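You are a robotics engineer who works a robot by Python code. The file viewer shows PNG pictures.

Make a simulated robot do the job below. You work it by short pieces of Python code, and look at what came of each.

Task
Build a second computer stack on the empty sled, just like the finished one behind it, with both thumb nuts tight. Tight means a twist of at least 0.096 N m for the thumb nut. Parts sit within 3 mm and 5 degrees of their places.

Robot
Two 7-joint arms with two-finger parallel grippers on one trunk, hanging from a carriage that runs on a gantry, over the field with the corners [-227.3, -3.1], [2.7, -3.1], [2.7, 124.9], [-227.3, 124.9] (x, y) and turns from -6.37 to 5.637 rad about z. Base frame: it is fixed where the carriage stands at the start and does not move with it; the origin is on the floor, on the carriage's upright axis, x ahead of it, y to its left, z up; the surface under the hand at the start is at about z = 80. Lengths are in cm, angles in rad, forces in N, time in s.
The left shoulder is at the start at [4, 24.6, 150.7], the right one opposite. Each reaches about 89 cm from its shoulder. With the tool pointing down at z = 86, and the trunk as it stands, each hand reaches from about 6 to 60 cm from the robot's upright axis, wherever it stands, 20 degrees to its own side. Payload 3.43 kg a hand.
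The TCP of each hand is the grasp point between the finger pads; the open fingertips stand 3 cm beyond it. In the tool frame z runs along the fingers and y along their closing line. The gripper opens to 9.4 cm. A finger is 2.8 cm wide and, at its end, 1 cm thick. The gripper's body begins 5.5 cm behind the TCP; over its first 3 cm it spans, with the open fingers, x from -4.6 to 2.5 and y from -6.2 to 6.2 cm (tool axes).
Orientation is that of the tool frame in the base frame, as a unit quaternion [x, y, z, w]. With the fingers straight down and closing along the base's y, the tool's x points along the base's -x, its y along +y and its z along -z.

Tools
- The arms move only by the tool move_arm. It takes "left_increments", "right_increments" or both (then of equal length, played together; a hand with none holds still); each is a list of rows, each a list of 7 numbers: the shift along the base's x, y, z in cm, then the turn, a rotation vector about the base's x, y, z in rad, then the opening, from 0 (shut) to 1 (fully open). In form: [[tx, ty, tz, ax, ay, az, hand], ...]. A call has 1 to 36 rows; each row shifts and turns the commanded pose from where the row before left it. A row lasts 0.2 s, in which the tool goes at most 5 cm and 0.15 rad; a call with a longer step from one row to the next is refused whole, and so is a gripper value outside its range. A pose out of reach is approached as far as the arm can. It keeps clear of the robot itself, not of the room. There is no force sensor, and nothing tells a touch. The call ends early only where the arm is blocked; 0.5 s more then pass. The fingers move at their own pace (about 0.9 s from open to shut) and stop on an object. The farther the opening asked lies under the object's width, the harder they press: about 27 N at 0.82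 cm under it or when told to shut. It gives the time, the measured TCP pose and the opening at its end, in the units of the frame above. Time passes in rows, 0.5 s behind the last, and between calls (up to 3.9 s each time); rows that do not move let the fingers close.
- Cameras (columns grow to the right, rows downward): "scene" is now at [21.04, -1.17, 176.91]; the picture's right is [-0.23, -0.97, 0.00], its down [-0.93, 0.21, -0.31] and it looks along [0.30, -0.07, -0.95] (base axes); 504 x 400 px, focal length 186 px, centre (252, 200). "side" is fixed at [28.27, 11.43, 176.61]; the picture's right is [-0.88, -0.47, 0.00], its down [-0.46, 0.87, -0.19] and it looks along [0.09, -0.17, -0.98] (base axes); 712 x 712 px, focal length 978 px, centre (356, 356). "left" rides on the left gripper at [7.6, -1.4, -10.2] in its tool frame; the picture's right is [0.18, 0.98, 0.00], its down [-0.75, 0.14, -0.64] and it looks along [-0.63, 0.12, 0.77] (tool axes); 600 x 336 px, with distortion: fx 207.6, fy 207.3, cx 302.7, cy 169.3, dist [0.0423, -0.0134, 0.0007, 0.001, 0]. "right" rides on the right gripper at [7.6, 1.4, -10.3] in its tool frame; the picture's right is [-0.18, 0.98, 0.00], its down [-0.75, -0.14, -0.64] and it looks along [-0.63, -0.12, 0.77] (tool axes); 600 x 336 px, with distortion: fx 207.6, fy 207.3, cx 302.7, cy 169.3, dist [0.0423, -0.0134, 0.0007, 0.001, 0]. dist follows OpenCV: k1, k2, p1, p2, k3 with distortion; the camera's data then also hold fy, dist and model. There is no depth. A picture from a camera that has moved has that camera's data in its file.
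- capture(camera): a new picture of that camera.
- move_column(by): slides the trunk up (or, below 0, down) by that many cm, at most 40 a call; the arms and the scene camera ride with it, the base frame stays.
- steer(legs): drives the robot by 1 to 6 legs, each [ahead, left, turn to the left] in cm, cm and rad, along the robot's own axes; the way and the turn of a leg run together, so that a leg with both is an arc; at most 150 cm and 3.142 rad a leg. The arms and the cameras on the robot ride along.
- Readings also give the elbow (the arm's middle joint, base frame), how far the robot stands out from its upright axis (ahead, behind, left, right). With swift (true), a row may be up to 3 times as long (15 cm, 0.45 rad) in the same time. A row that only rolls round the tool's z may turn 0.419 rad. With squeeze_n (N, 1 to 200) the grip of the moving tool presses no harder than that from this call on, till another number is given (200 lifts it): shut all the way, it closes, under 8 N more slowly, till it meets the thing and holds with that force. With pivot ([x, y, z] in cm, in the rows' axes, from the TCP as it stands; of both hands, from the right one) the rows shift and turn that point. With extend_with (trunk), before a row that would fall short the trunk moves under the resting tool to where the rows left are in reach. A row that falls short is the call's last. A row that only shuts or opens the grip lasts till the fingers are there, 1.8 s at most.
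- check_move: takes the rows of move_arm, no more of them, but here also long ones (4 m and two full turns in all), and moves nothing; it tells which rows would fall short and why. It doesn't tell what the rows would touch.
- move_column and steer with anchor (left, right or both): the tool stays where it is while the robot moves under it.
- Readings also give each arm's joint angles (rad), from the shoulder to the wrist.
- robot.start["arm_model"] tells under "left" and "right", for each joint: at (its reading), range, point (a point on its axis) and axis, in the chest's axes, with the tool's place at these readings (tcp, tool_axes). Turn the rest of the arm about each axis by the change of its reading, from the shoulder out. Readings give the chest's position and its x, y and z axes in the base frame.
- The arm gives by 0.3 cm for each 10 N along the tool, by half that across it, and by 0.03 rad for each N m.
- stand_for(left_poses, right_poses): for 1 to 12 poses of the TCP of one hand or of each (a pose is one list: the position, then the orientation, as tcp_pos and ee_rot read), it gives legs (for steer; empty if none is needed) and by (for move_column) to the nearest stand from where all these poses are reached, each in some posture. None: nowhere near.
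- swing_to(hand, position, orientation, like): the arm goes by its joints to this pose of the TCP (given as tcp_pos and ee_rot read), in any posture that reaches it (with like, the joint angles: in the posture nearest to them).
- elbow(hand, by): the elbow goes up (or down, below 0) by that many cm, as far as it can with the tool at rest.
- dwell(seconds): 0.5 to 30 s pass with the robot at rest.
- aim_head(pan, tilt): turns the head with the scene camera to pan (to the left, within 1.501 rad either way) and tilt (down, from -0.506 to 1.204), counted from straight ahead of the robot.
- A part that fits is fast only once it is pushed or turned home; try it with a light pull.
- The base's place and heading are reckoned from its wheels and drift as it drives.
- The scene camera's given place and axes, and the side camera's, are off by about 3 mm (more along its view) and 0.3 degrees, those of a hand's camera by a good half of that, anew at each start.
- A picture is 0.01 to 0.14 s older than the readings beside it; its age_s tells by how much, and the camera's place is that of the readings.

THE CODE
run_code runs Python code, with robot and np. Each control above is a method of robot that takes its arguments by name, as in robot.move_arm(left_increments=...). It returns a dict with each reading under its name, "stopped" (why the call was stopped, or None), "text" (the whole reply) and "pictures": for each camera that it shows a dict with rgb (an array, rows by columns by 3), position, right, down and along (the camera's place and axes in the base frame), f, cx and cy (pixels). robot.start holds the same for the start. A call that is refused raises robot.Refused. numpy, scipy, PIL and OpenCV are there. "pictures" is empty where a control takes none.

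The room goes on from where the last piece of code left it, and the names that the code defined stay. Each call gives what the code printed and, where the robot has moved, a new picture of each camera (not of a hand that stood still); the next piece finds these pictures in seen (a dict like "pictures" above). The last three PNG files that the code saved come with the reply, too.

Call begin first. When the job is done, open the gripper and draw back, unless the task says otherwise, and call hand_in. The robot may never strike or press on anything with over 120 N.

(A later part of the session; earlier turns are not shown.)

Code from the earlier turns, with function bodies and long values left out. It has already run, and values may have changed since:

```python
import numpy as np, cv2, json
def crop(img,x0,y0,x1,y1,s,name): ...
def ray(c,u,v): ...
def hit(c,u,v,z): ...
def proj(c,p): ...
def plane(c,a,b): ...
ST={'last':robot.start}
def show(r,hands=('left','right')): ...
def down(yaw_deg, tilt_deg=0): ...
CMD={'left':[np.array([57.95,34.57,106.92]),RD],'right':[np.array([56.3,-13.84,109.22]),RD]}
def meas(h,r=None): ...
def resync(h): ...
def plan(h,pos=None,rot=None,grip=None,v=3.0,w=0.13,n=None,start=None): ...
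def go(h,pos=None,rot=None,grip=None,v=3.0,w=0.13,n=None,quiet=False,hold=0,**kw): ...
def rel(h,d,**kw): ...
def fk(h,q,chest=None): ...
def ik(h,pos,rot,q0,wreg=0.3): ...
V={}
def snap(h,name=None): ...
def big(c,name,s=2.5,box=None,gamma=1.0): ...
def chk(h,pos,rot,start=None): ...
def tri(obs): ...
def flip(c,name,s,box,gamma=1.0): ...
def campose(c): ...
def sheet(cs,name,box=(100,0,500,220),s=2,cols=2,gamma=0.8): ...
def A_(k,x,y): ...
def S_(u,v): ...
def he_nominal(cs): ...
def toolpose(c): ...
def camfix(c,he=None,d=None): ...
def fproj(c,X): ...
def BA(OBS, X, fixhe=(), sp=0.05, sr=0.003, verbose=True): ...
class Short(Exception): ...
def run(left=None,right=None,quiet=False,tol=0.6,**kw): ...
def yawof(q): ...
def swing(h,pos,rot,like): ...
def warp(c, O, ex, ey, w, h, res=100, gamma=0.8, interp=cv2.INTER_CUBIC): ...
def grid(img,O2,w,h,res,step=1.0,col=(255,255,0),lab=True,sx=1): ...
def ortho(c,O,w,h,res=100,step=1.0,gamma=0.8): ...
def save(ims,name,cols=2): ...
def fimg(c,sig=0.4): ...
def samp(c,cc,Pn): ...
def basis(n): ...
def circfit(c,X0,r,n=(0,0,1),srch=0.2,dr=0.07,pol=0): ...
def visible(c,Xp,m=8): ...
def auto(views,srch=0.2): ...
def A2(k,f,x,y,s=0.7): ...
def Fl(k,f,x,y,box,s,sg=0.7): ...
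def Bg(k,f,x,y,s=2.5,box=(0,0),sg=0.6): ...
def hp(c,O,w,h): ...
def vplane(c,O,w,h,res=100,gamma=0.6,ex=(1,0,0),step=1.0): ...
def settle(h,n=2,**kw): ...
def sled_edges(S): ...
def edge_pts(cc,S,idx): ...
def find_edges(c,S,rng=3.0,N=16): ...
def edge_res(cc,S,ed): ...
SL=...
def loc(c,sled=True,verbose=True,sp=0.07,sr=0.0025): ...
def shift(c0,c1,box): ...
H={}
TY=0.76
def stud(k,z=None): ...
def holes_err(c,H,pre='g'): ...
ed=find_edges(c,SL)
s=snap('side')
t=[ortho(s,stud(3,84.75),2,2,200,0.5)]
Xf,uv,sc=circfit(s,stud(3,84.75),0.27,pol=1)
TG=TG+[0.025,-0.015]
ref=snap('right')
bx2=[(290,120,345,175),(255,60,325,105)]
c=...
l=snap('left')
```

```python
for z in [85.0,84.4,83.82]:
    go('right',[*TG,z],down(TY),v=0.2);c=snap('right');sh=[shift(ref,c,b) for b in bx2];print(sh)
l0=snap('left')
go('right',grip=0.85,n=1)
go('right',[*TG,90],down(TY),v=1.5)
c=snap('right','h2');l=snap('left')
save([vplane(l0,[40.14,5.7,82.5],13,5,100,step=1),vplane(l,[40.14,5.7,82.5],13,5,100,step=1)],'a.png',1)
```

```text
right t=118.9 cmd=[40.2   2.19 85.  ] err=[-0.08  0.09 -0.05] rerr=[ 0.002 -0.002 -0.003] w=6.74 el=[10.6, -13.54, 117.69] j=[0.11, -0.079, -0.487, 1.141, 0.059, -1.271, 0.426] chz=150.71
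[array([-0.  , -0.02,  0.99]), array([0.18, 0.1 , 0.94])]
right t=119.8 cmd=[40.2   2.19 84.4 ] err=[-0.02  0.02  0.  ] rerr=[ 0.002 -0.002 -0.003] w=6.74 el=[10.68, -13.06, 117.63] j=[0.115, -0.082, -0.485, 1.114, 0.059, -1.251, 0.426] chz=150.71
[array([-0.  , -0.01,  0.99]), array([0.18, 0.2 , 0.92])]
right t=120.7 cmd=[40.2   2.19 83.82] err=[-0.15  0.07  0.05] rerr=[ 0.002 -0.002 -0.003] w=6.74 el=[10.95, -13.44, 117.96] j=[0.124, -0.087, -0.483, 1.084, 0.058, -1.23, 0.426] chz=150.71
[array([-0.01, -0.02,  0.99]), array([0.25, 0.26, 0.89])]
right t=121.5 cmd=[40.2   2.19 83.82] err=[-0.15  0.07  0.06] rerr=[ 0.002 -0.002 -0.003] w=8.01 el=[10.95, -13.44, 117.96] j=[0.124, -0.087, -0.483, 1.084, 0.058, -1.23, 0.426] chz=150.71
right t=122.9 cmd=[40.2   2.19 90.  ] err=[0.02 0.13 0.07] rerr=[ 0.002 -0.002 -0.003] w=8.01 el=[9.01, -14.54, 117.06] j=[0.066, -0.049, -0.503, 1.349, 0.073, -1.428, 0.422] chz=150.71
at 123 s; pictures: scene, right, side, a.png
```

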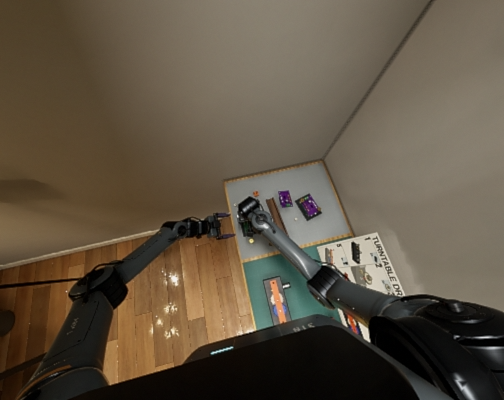

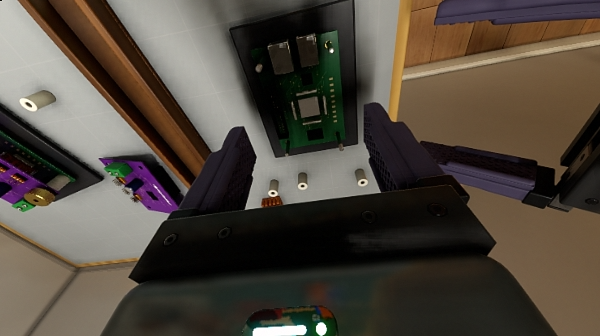

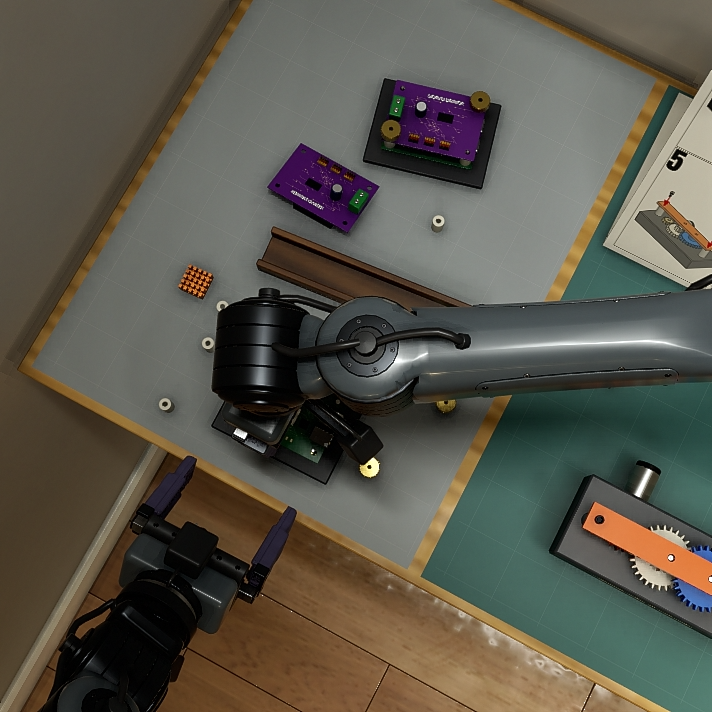

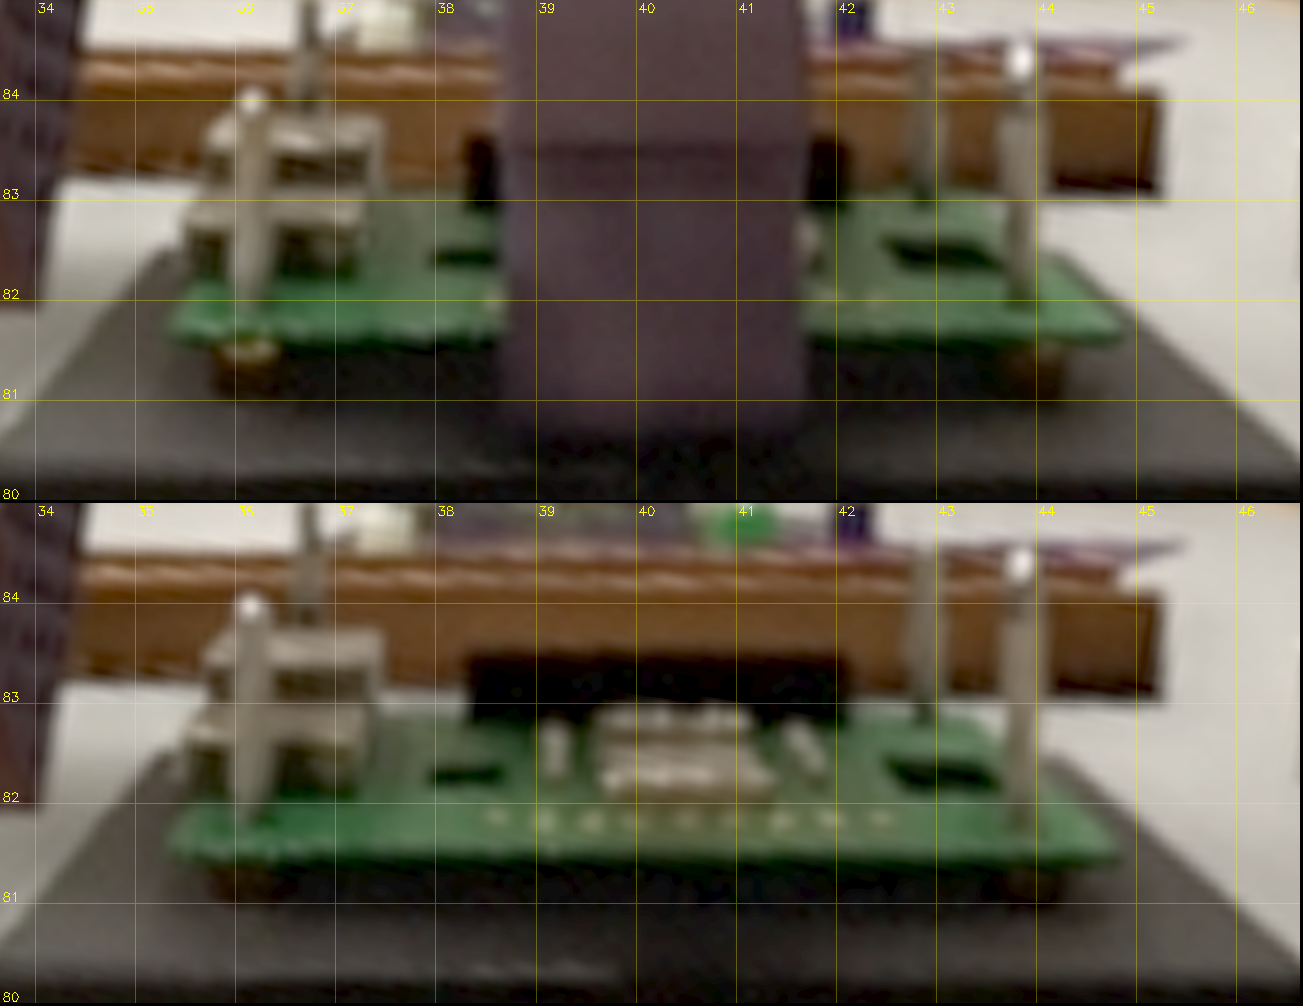

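```python
go('right',[42,2.3,88.5],down(0));loc(snap('right','h3'))
go('right',[41,0.5,89],down(88),w=0.14);loc(snap('right','h4'))
go('right',[55,-4.7,89],down(80));loc(snap('right','k1'))
go('right',[57,-4.7,87.5],down(0));loc(snap('right','k2'))
save([ortho(V[k],[54.9,-4.75,81.3],4.5,4.5,110,0.5) for k in ['k1','k2','s5','s6','s4','S0']],'a.png',3)
save([ortho(V[k],[40.7,2.6,82.0],4.5,4.5,110,0.5) for k in ['h2','h3','h4']]+[ortho(snap('side'),[40.7,2.6,82.0],4.5,4.5,110,0.5),vplane(V['l6'],[54.9,-3.6,81],4.5,3,110,step=.5)],'b.png',3)
```

```text
right t=124.2 cmd=[42.   2.3 88.5] err=[0.08 0.02 0.16] rerr=[-0.    -0.004  0.002] w=8.01 el=[10.92, -13.41, 117.82] j=[0.127, -0.08, -0.475, 1.225, 0.065, -1.37, 0.415] chz=150.71
loc right ['sp1', 'sp2', 'sp3'] 41 tcp [42.139  2.302 88.579] vs cmd [0.139 0.002 0.079] [ 0.0015 -0.003   0.0024] res 0.26
right t=126.7 cmd=[41.   0.5 89. ] err=[0.1  0.06 0.17] rerr=[-0.001  0.001  0.001] w=8.01 el=[13.28, -18.11, 117.71] j=[0.201, 0.059, -0.499, 1.241, -0.696, -1.34, -0.37] chz=150.71
loc right ['sp1', 'sp2', 'nut2'] 57 tcp [41.13   0.515 89.159] vs cmd [0.13  0.015 0.159] [ 0.0003  0.0022 -0.001 ] res 0.53
right t=128.2 cmd=[55.  -4.7 89. ] err=[ 0.2   0.06 -0.03] rerr=[ 0.002  0.001 -0.002] w=8.01 el=[26.23, -15.94, 124.92] j=[0.621, -0.017, -0.419, 0.593, -0.541, -1.122, -0.541] chz=150.71
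loc right ['sp1', 'sp3'] 47 tcp [55.081 -4.597 89.089] vs cmd [0.081 0.103 0.089] [ 0.0008  0.002  -0.003 ] res 0.99
right t=131.2 cmd=[57.  -4.7 87.5] err=[-0.02 -0.02 -0.08] rerr=[ 0.002  0.    -0.002] w=8.01 el=[28.51, -11.31, 128.26] j=[0.738, -0.178, -0.127, 0.262, 0.084, -1.016, 0.147] chz=150.7
loc right ['sp1'] 0 tcp [57.087 -4.665 87.493] vs cmd [ 0.087  0.035 -0.007] [ 0.0018 -0.0003 -0.0014] res 0.15
at 131 s; pictures: scene, right, side, a.png, b.png
```

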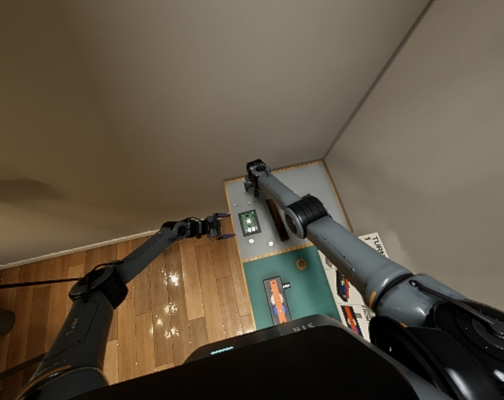

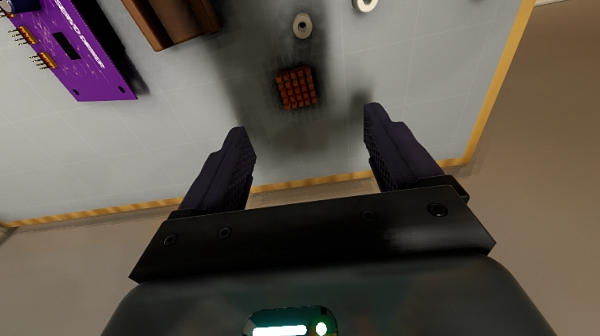

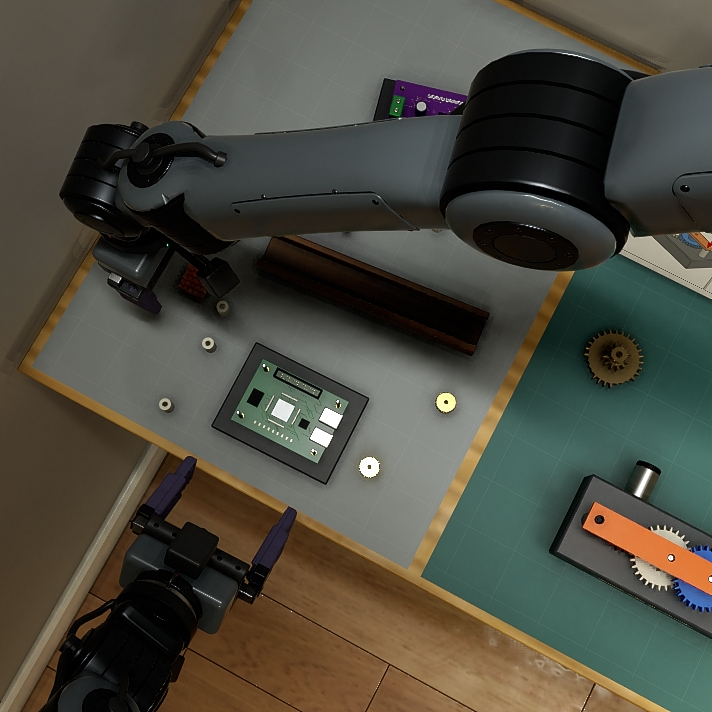

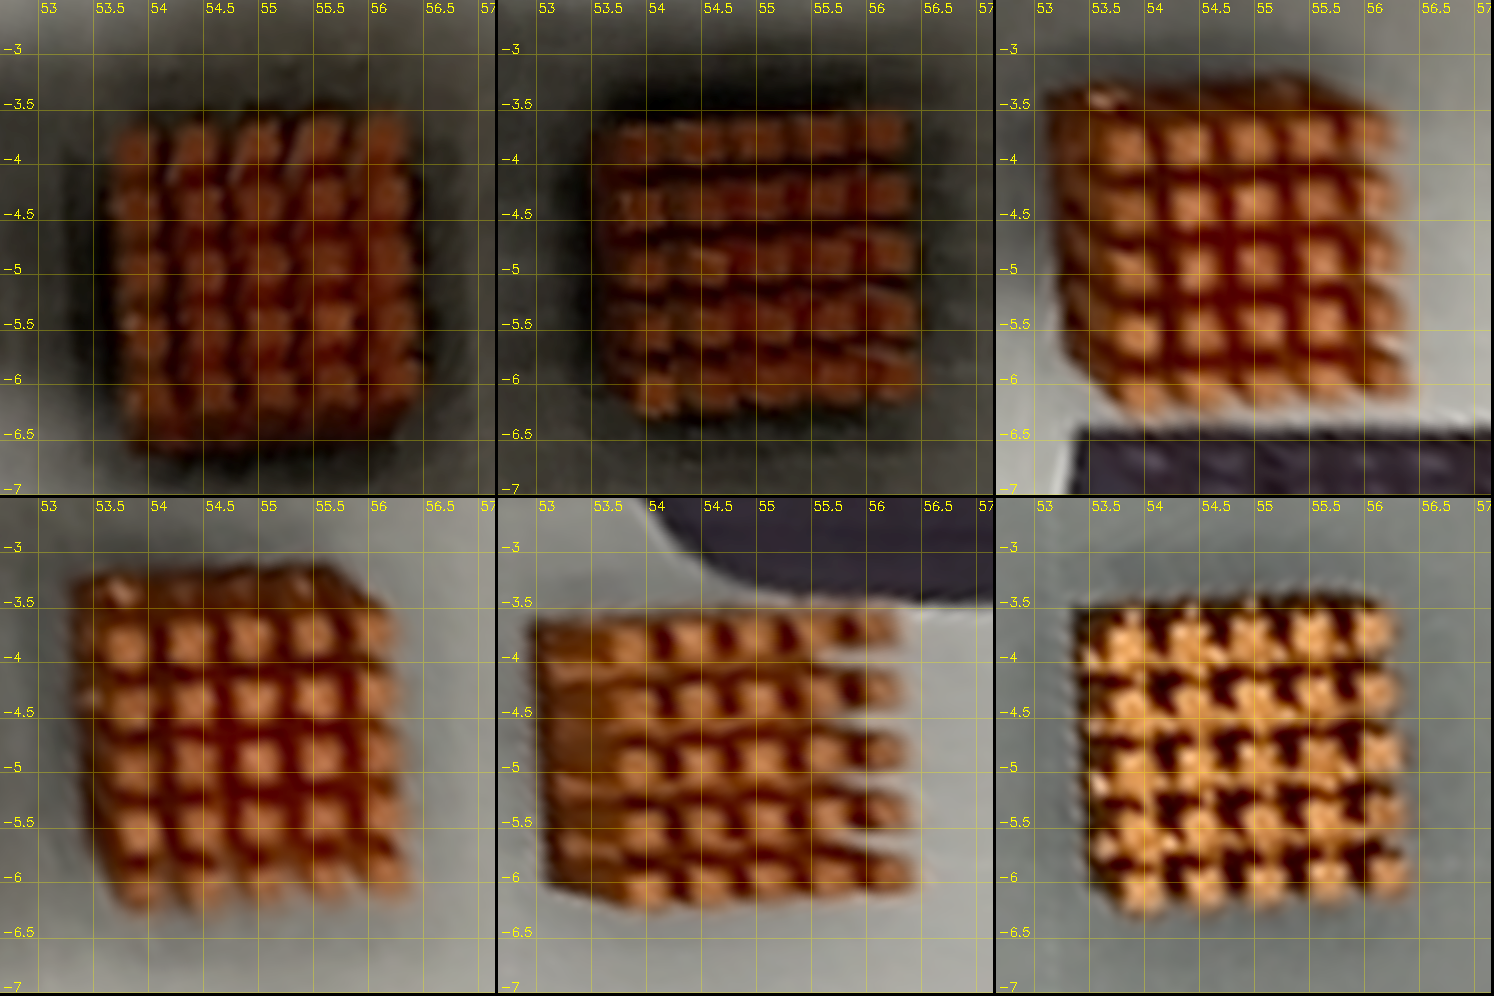

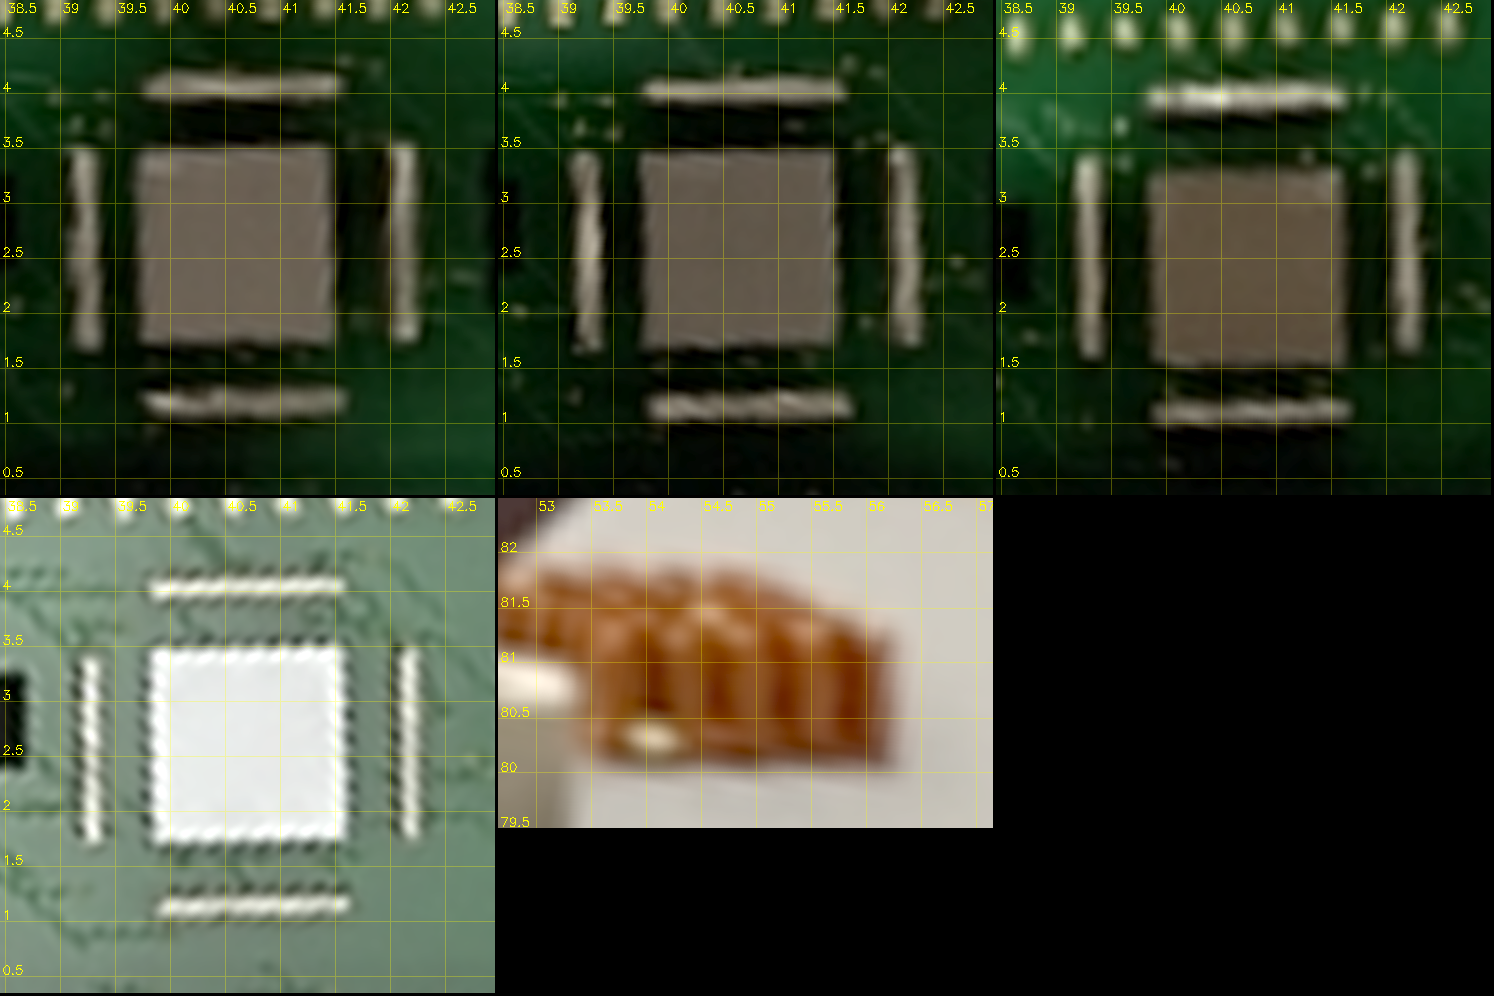

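```python
go('right',[53,-4.8,91],down(45))
r=robot.move_column(by=-6,anchor='both');ST['last']=r;print(r['text'])
for h in ('left','right'): print(h,meas(h)[0]-CMD[h][0])
HS=np.array([55.02,-4.88])
go('right',[*HS,88],down(93.5),grip=0.39)
go('right',[*HS,85.2],down(93.5),v=1);c=snap('right','k3');loc(c)
save([ortho(c,[55.0,-4.85,81.3],8,5,160,0.5)],'a.png',1)
```

```text
right t=133.1 cmd=[53.  -4.8 91. ] err=[ 0.1  -0.02 -0.09] rerr=[0.001 0.003 0.   ] w=8.01 el=[19.99, -14.78, 120.75] j=[0.41, -0.056, -0.26, 0.941, -0.243, -1.347, -0.29] chz=150.69
clock: 134.8
left_tcp_pos: [40.26, 13.72, 86.35]
left_ee_rot: [0.633, 0.648, -0.298, 0.302]
left_width: 9.39
left_joint angles: [0.668, 0.613, -1.482, 1.307, -0.503, 0.257, 0.422]
left_elbow: [22.46, 48.65, 122.15]
right_tcp_pos: [53.03, -4.75, 91.07]
right_ee_rot: [-0.383, 0.924, -0.001, -0.001]
right_width: 8.01
right_joint angles: [0.36, -0.07, -0.206, 1.173, -0.286, -1.538, -0.281]
right_elbow: [18.59, -14.53, 114.33]
trunk travel left (down, up): [-68.0, 10.1]
robot x, y, heading: [0.02, 7.17, 0.001]
stands out: [58.3, 9.4, 48.9, 30.7]
chest position: [0.11, 7.01, 144.84]
chest axes: [[1.0, 0.0001, -0.0001], [-0.0001, 1.0, 0.0], [0.0001, 0.0, 1.0]]
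head pan, tilt: [-0.229, 1.255]
left [ 0.06  0.22 -0.15]
right [0.03 0.05 0.07]
right t=137.1 cmd=[55.02 -4.88 88.  ] err=[ 0.07  0.01 -0.04] rerr=[0.001 0.001 0.001] w=3.63 el=[23.6, -16.32, 117.17] j=[0.525, -0.009, -0.286, 0.871, -0.63, -1.339, -0.763] chz=144.83
right t=138.2 cmd=[55.02 -4.88 85.2 ] err=[0.04 0.11 0.15] rerr=[0.001 0.001 0.001] w=3.63 el=[24.69, -16.02, 117.92] j=[0.564, -0.009, -0.349, 0.74, -0.56, -1.23, -0.798] chz=144.83
loc right [] 41 tcp [55.137 -4.793 85.285] vs cmd [0.117 0.087 0.085] [0.0003 0.0013 0.0008] res 1.42
at 138 s; pictures: scene, right, side, a.png
```

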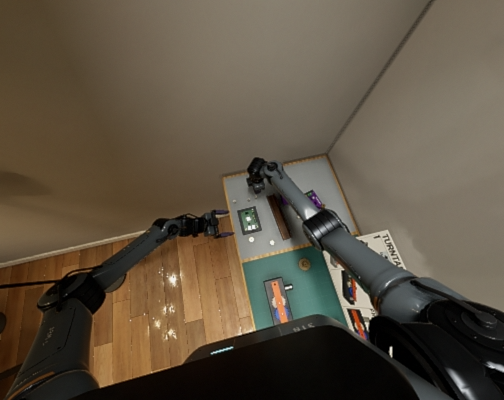

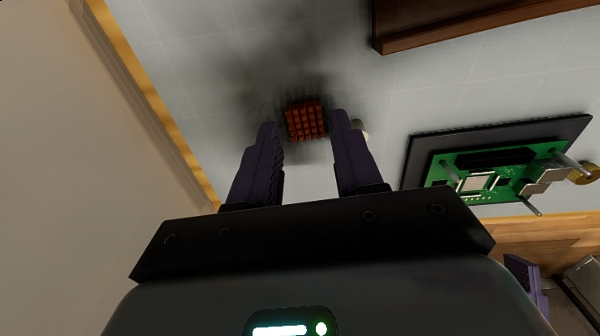

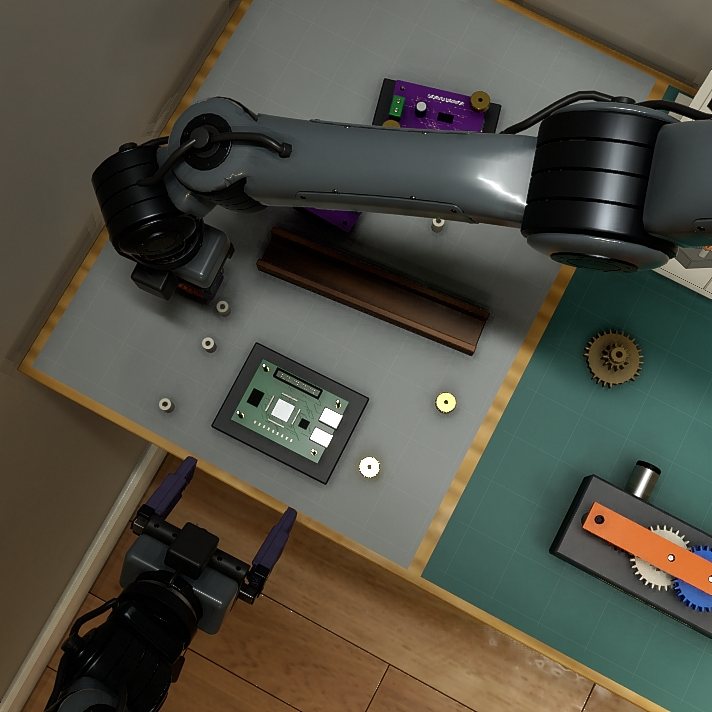

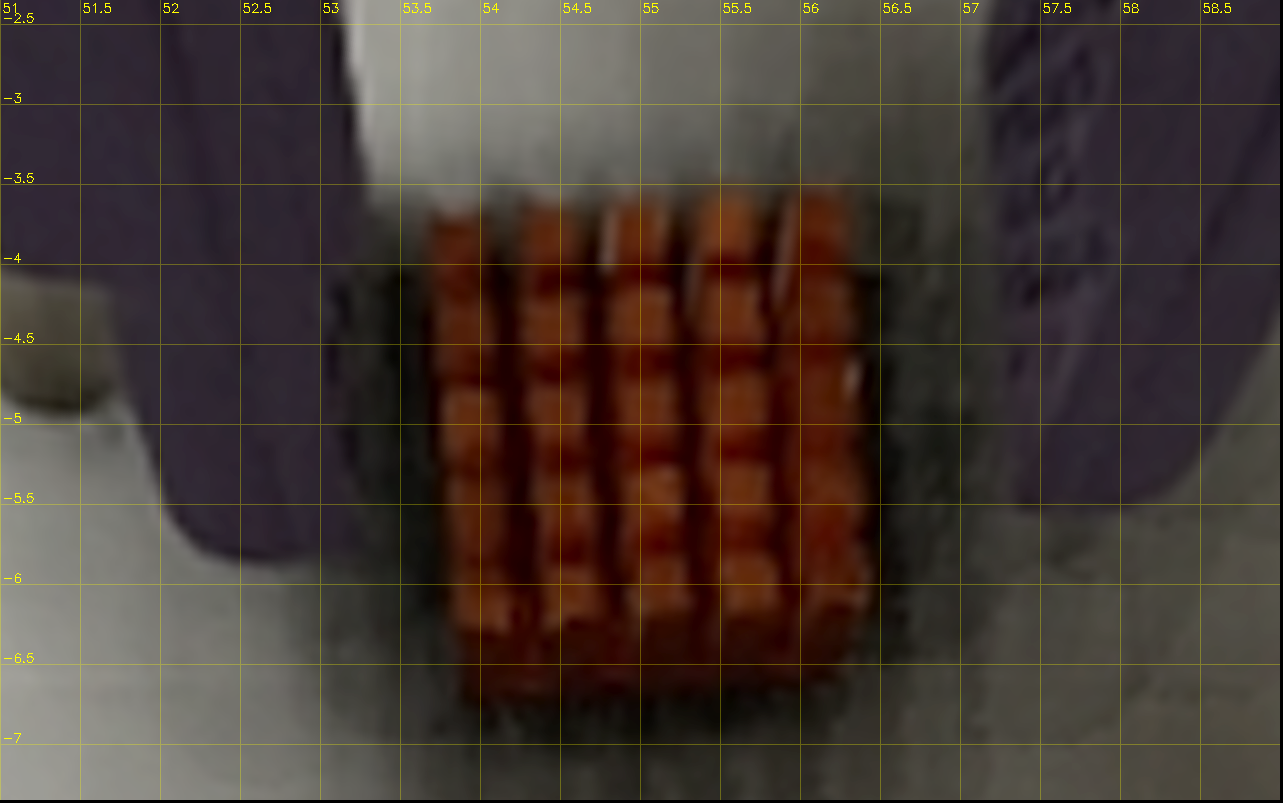

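```python
go('right',[HS[0]-0.08,HS[1]-0.09,83.28],down(93.7),v=0.5);c0=snap('right','k4');loc(c0)
go('right',grip=0.0,n=1,squeeze_n=20);settle('right',1);c1=snap('right','k5');loc(c1)
rel('right',[0,0,0.5],v=0.25);c2=snap('right');print(shift(c1,c2,(292,115,325,150)))
rel('right',[0,0,4.5],v=0.6);c3=snap('right','k6');print(shift(c1,c3,(292,115,325,150)))
def toolview(c,z,w,h,res,step=0.5,gamma=0.5,O=(0,0)):
    tp,tq=camfix(c)['tool'];return grid(warp(c,tp+tq.apply([-O[0],O[1],z]),tq.apply([-1,0,0]),tq.apply([0,1,0]),w,h,res,gamma),O,w,h,res,step)
tp,tq=camfix(c1)['tool'];zt=tp[2]-81.3;print(zt)
save([toolview(c,zt,4.5,4,170) for c in (c0,c1,c3)],'a.png',2)
```

```text
right t=139.4 cmd=[54.94 -4.97 83.28] err=[0.2  0.05 0.09] rerr=[ 0.001  0.001 -0.002] w=3.63 el=[25.25, -15.78, 118.28] j=[0.592, -0.016, -0.379, 0.648, -0.511, -1.162, -0.831] chz=144.74
loc right [] 27 tcp [54.968 -4.713 83.347] vs cmd [0.028 0.257 0.067] [-0.0006 -0.0006 -0.004 ] res 1.33
right t=141.0 cmd=[54.94 -4.97 83.28] err=[0.19 0.06 0.07] rerr=[ 0.001  0.001 -0.002] w=2.52 el=[25.25, -15.78, 118.28] j=[0.592, -0.016, -0.379, 0.648, -0.511, -1.162, -0.831] chz=144.74
loc right ['sp1'] 27 tcp [55.024 -4.817 83.348] vs cmd [0.084 0.153 0.068] [ 0.0004  0.0013 -0.0076] res 1.61
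right t=142.0 cmd=[54.94 -4.97 83.78] err=[ 0.16 -0.04  0.03] rerr=[ 0.001 -0.001 -0.002] w=2.52 el=[25.09, -15.97, 117.92] j=[0.581, -0.012, -0.372, 0.679, -0.527, -1.182, -0.819] chz=144.74
[-0.02 -0.07  0.95]
right t=144.1 cmd=[54.94 -4.97 88.28] err=[0.02 0.18 0.07] rerr=[ 0.001  0.001 -0.002] w=2.52 el=[23.05, -16.55, 116.79] j=[0.518, -0.009, -0.274, 0.897, -0.654, -1.36, -0.747] chz=144.74
[-0.07 -1.61  0.39]
2.0481957324638813
at 144 s; pictures: scene, right, side, a.png
```

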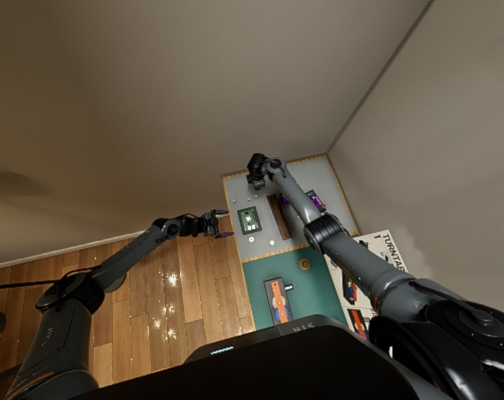

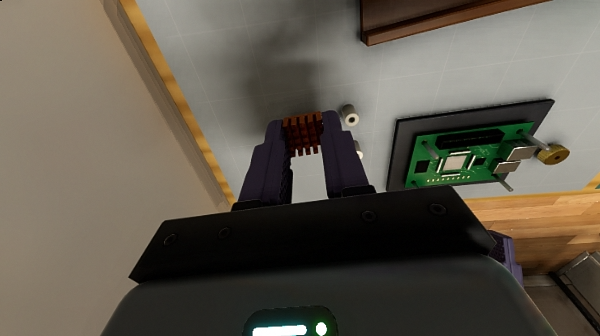

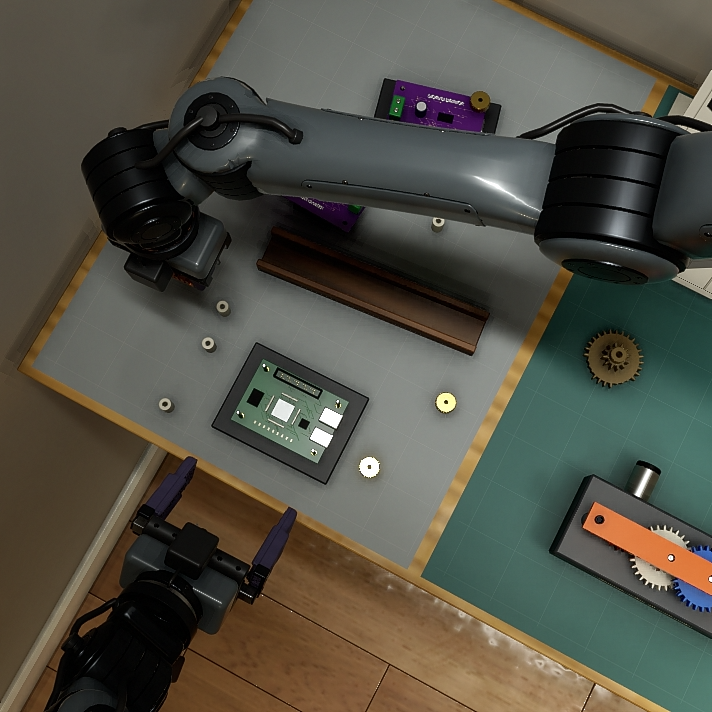

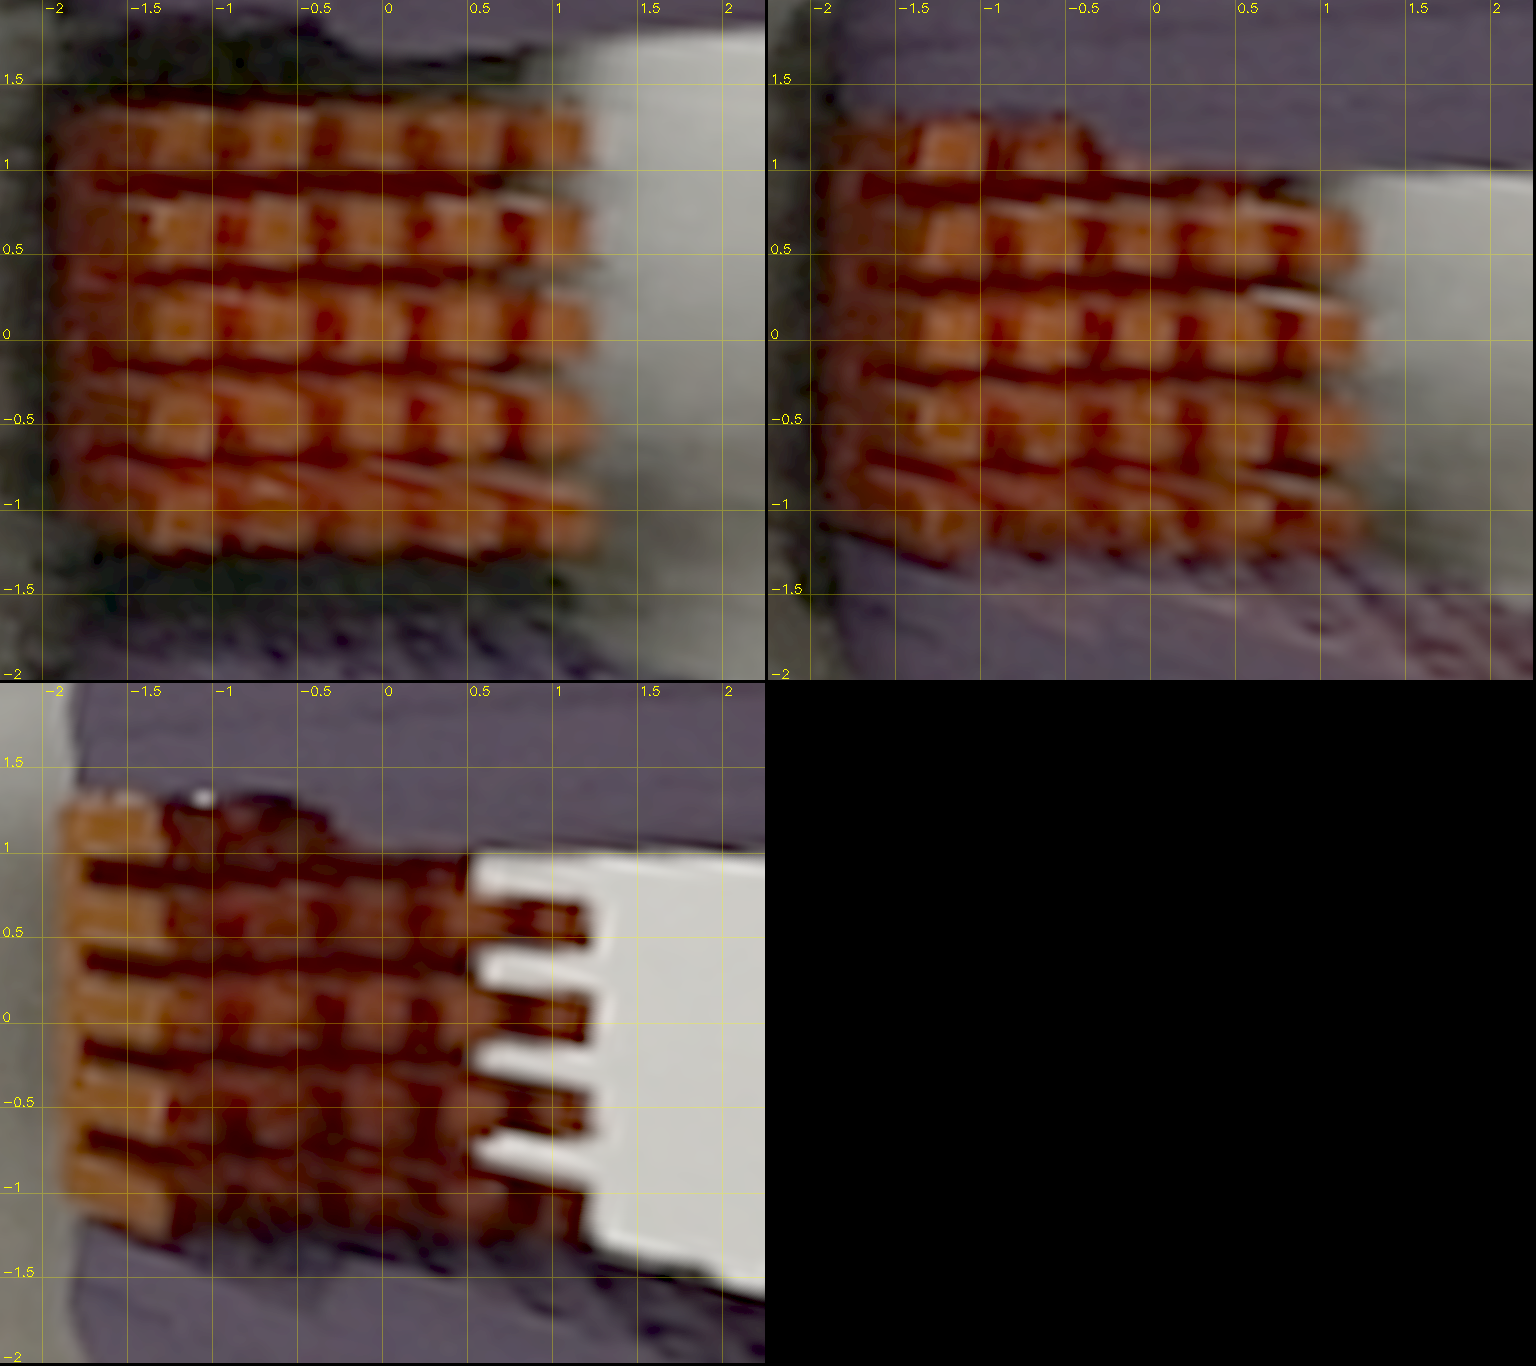

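```python
TG=np.array([40.74,2.615])-[0.08,0.03]
go('right',[54.9,-4.9,88.8],down(93.7))
go('right',[*TG,88.8],down(91.3),v=2)
go('right',[*TG,85.7],down(91.3),v=0.6,hold=1)
c=snap('right','k7');tp,tq=loc(c);l=snap('left');print(tp+tq.apply([0.035,0.02,3.3]),yawof(tq))
save([ortho(c,[40.7,2.6,82.0],5,5,150,0.5,0.5),vplane(l,[40.7,3.9,82.7],5,3.5,150,step=.5)],'a.png')
```

```text
right t=144.5 cmd=[54.9 -4.9 88.8] err=[0.13 0.14 0.07] rerr=[ 0.003  0.    -0.002] w=2.52 el=[23.3, -16.43, 116.85] j=[0.513, -0.01, -0.262, 0.918, -0.667, -1.377, -0.742] chz=144.74
right t=146.8 cmd=[40.66  2.59 88.8 ] err=[ 0.13 -0.07  0.  ] rerr=[ 0.001  0.001 -0.   ] w=2.52 el=[10.95, -15.19, 111.48] j=[0.12, -0.04, -0.387, 1.429, -0.695, -1.553, -0.511] chz=144.74
right t=149.3 cmd=[40.66  2.59 85.7 ] err=[-0.    0.14  0.07] rerr=[ 0.001  0.001 -0.006] w=2.52 el=[12.39, -16.38, 111.69] j=[0.157, 0.002, -0.468, 1.332, -0.642, -1.449, -0.487] chz=144.74
loc right ['sp1', 'sp2', 'nut2'] 55 tcp [40.672  2.749 85.778] vs cmd [0.012 0.164 0.078] [ 0.0019  0.0015 -0.0032] res 0.69
[40.64761042  2.71960881 82.47819117] 91.11812685239393
at 149 s; pictures: scene, right, side, a.png
```

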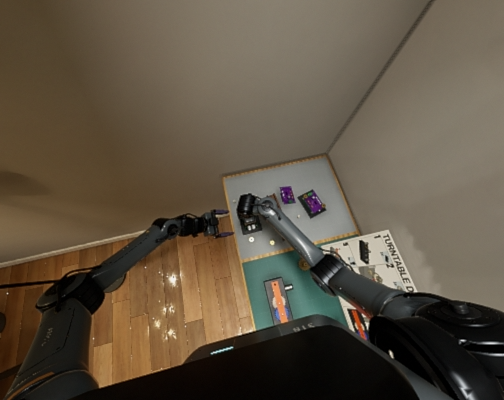

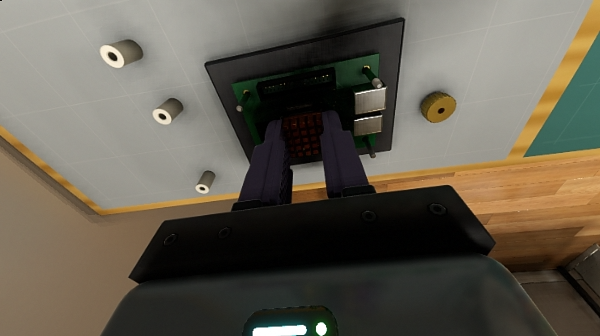

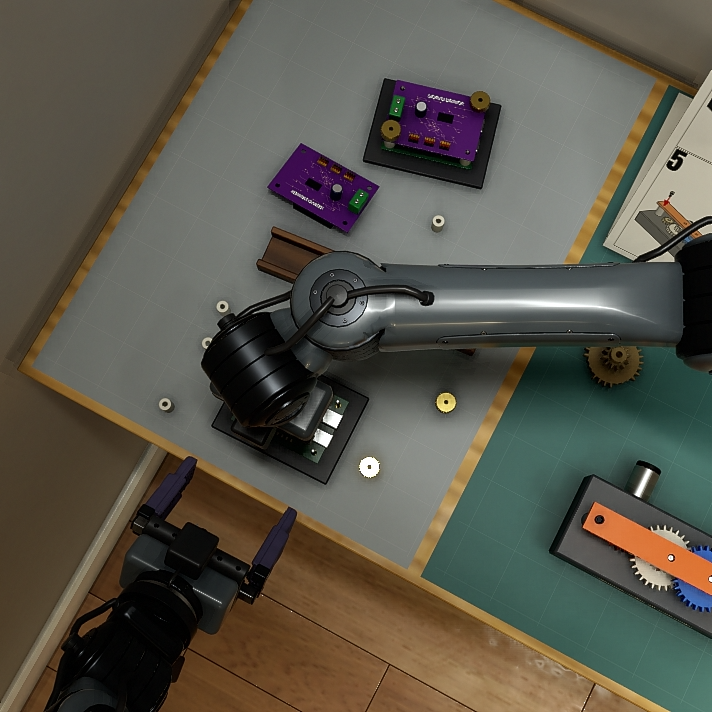

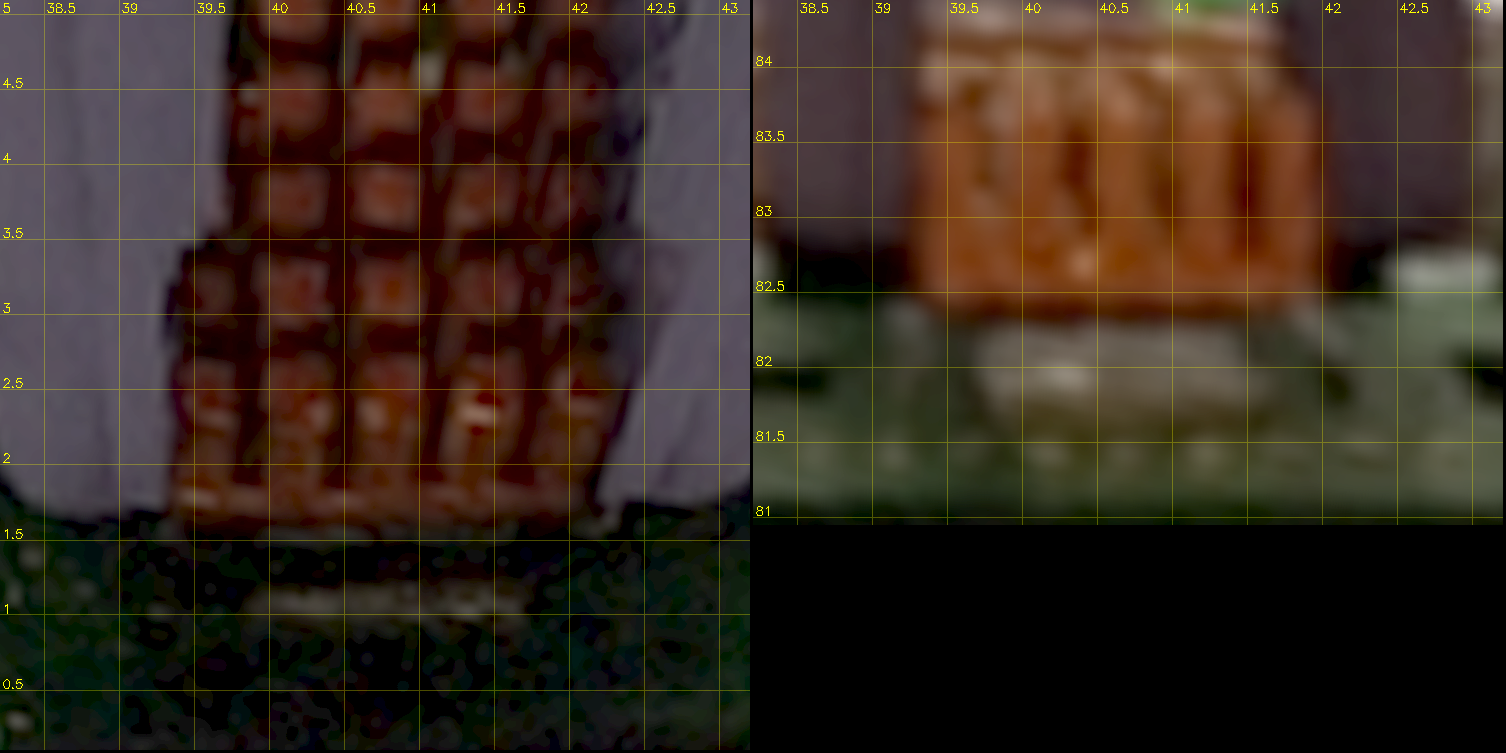

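```python
TG=TG+[0.08,-0.16]
go('right',[*TG,85.33],down(91.45),v=0.15,hold=1)
c=snap('right','k8');tp,tq=loc(c);l=snap('left');print(tp+tq.apply([0.035,0.02,3.3]),yawof(tq))
def avg(h,n=4):
    c=snap(h);ims=[np.asarray(c['rgb']).astype(float)]+[np.asarray(robot.capture(camera=h)['pictures'][h]['rgb']).astype(float) for i in range(n-1)]
    c['rgb']=np.mean(ims,0).astype(np.float32);return c
ca=avg('right');ca['d']=c['d'];ca['tp']=c['tp']
save([ortho(ca,[40.7,2.0,82.0],5,3.5,150,0.5,0.4),vplane(l,[40.7,3.9,82.7],5,3.5,150,step=.5)],'a.png')
```

```text
right t=150.1 cmd=[40.74  2.43 85.33] err=[0.06 0.35 0.03] rerr=[ 0.003  0.003 -0.008] w=2.52 el=[12.23, -16.21, 111.49] j=[0.164, 0.007, -0.475, 1.316, -0.637, -1.433, -0.489] chz=144.74
loc right ['sp1', 'sp2', 'nut2'] 52 tcp [40.785  2.648 85.374] vs cmd [0.045 0.223 0.044] [ 0.0018  0.0021 -0.0063] res 0.38
[40.75851474  2.61829053 82.07361878] 91.08807475037491
code17:12: RuntimeWarning: invalid value encountered in power
  return (255*(img/255.)**gamma).astype(np.uint8)
code17:12: RuntimeWarning: invalid value encountered in cast
  return (255*(img/255.)**gamma).astype(np.uint8)
at 150 s; pictures: scene, right, side, a.png
```

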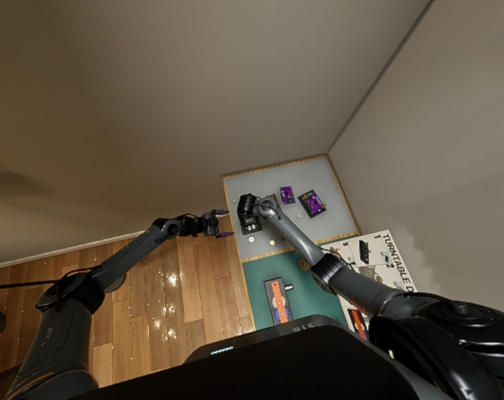

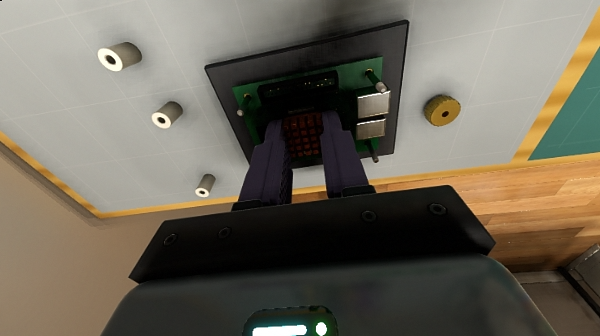

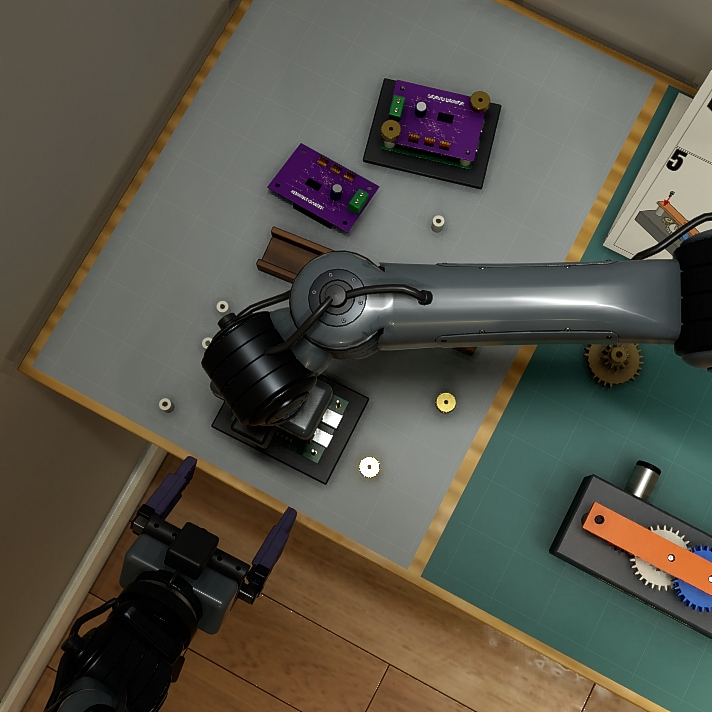

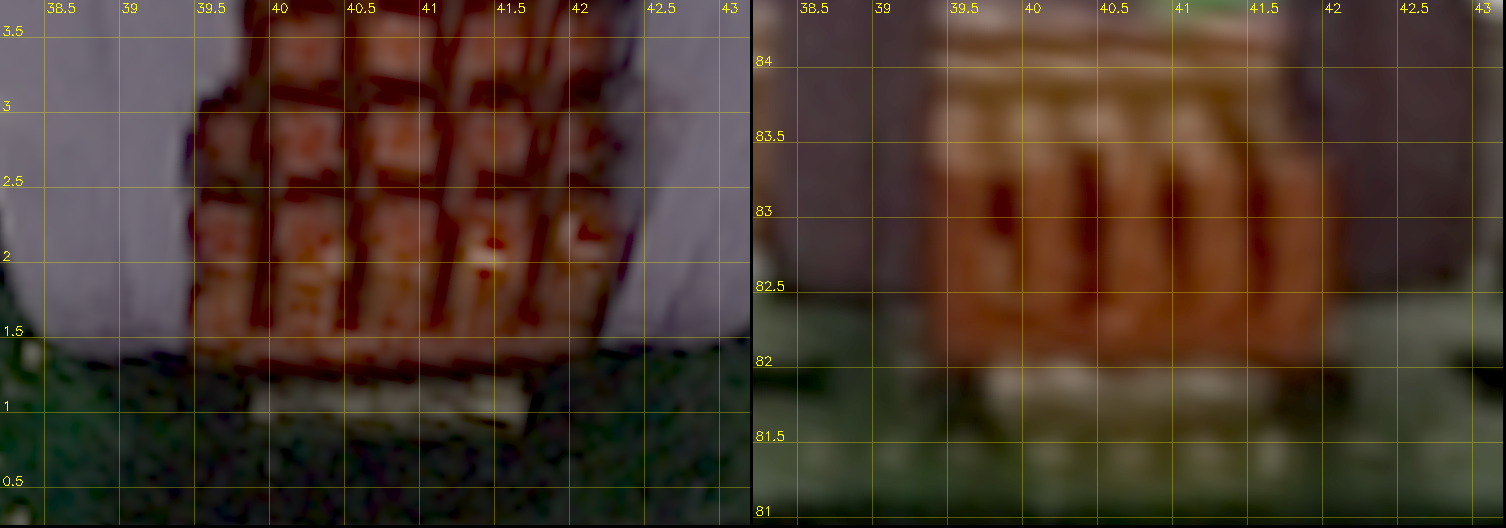

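```python
TG=TG+[-0.02,-0.07]
go('right',[*TG,85.3],down(91.45),n=2,hold=1)
c=snap('right');tp,tq=loc(c);print(tp+tq.apply([0.035,0.02,3.3]),yawof(tq))
go('right',[*TG,84.98],down(91.45),v=0.08,hold=1)
c=snap('right','k9');tp,tq=loc(c);l=snap('left');print(tp+tq.apply([0.035,0.02,3.3]),yawof(tq))
save([ortho(c,[40.7,2.0,82.0],5,3.5,150,0.5,0.4),vplane(l,[40.7,3.9,82.7],5,3.5,150,step=.5)],'a.png')
```

```text
right t=150.9 cmd=[40.72  2.36 85.3 ] err=[0.05 0.22 0.05] rerr=[-0.001  0.001  0.   ] w=2.52 el=[12.23, -16.21, 111.49] j=[0.162, 0.009, -0.473, 1.318, -0.641, -1.431, -0.49] chz=144.74
loc right ['sp1', 'sp2', 'nut2'] 50 tcp [40.759  2.588 85.354] vs cmd [0.039 0.233 0.054] [ 0.0009  0.0011 -0.0004] res 0.29
[40.73673219  2.55551559 82.05353109] 91.4262461807235
right t=152.0 cmd=[40.72  2.36 84.98] err=[0.06 0.14 0.14] rerr=[-0.     0.003  0.   ] w=2.52 el=[12.39, -16.48, 111.68] j=[0.166, 0.01, -0.48, 1.309, -0.637, -1.422, -0.49] chz=144.74
loc right ['sp1', 'sp2', 'nut2'] 52 tcp [40.778  2.586 85.109] vs cmd [0.058 0.231 0.129] [ 0.0011  0.0021 -0.0001] res 0.29
[40.75140963  2.55393622 81.80926901] 91.44674432324264
at 152 s; pictures: scene, side, a.png
```

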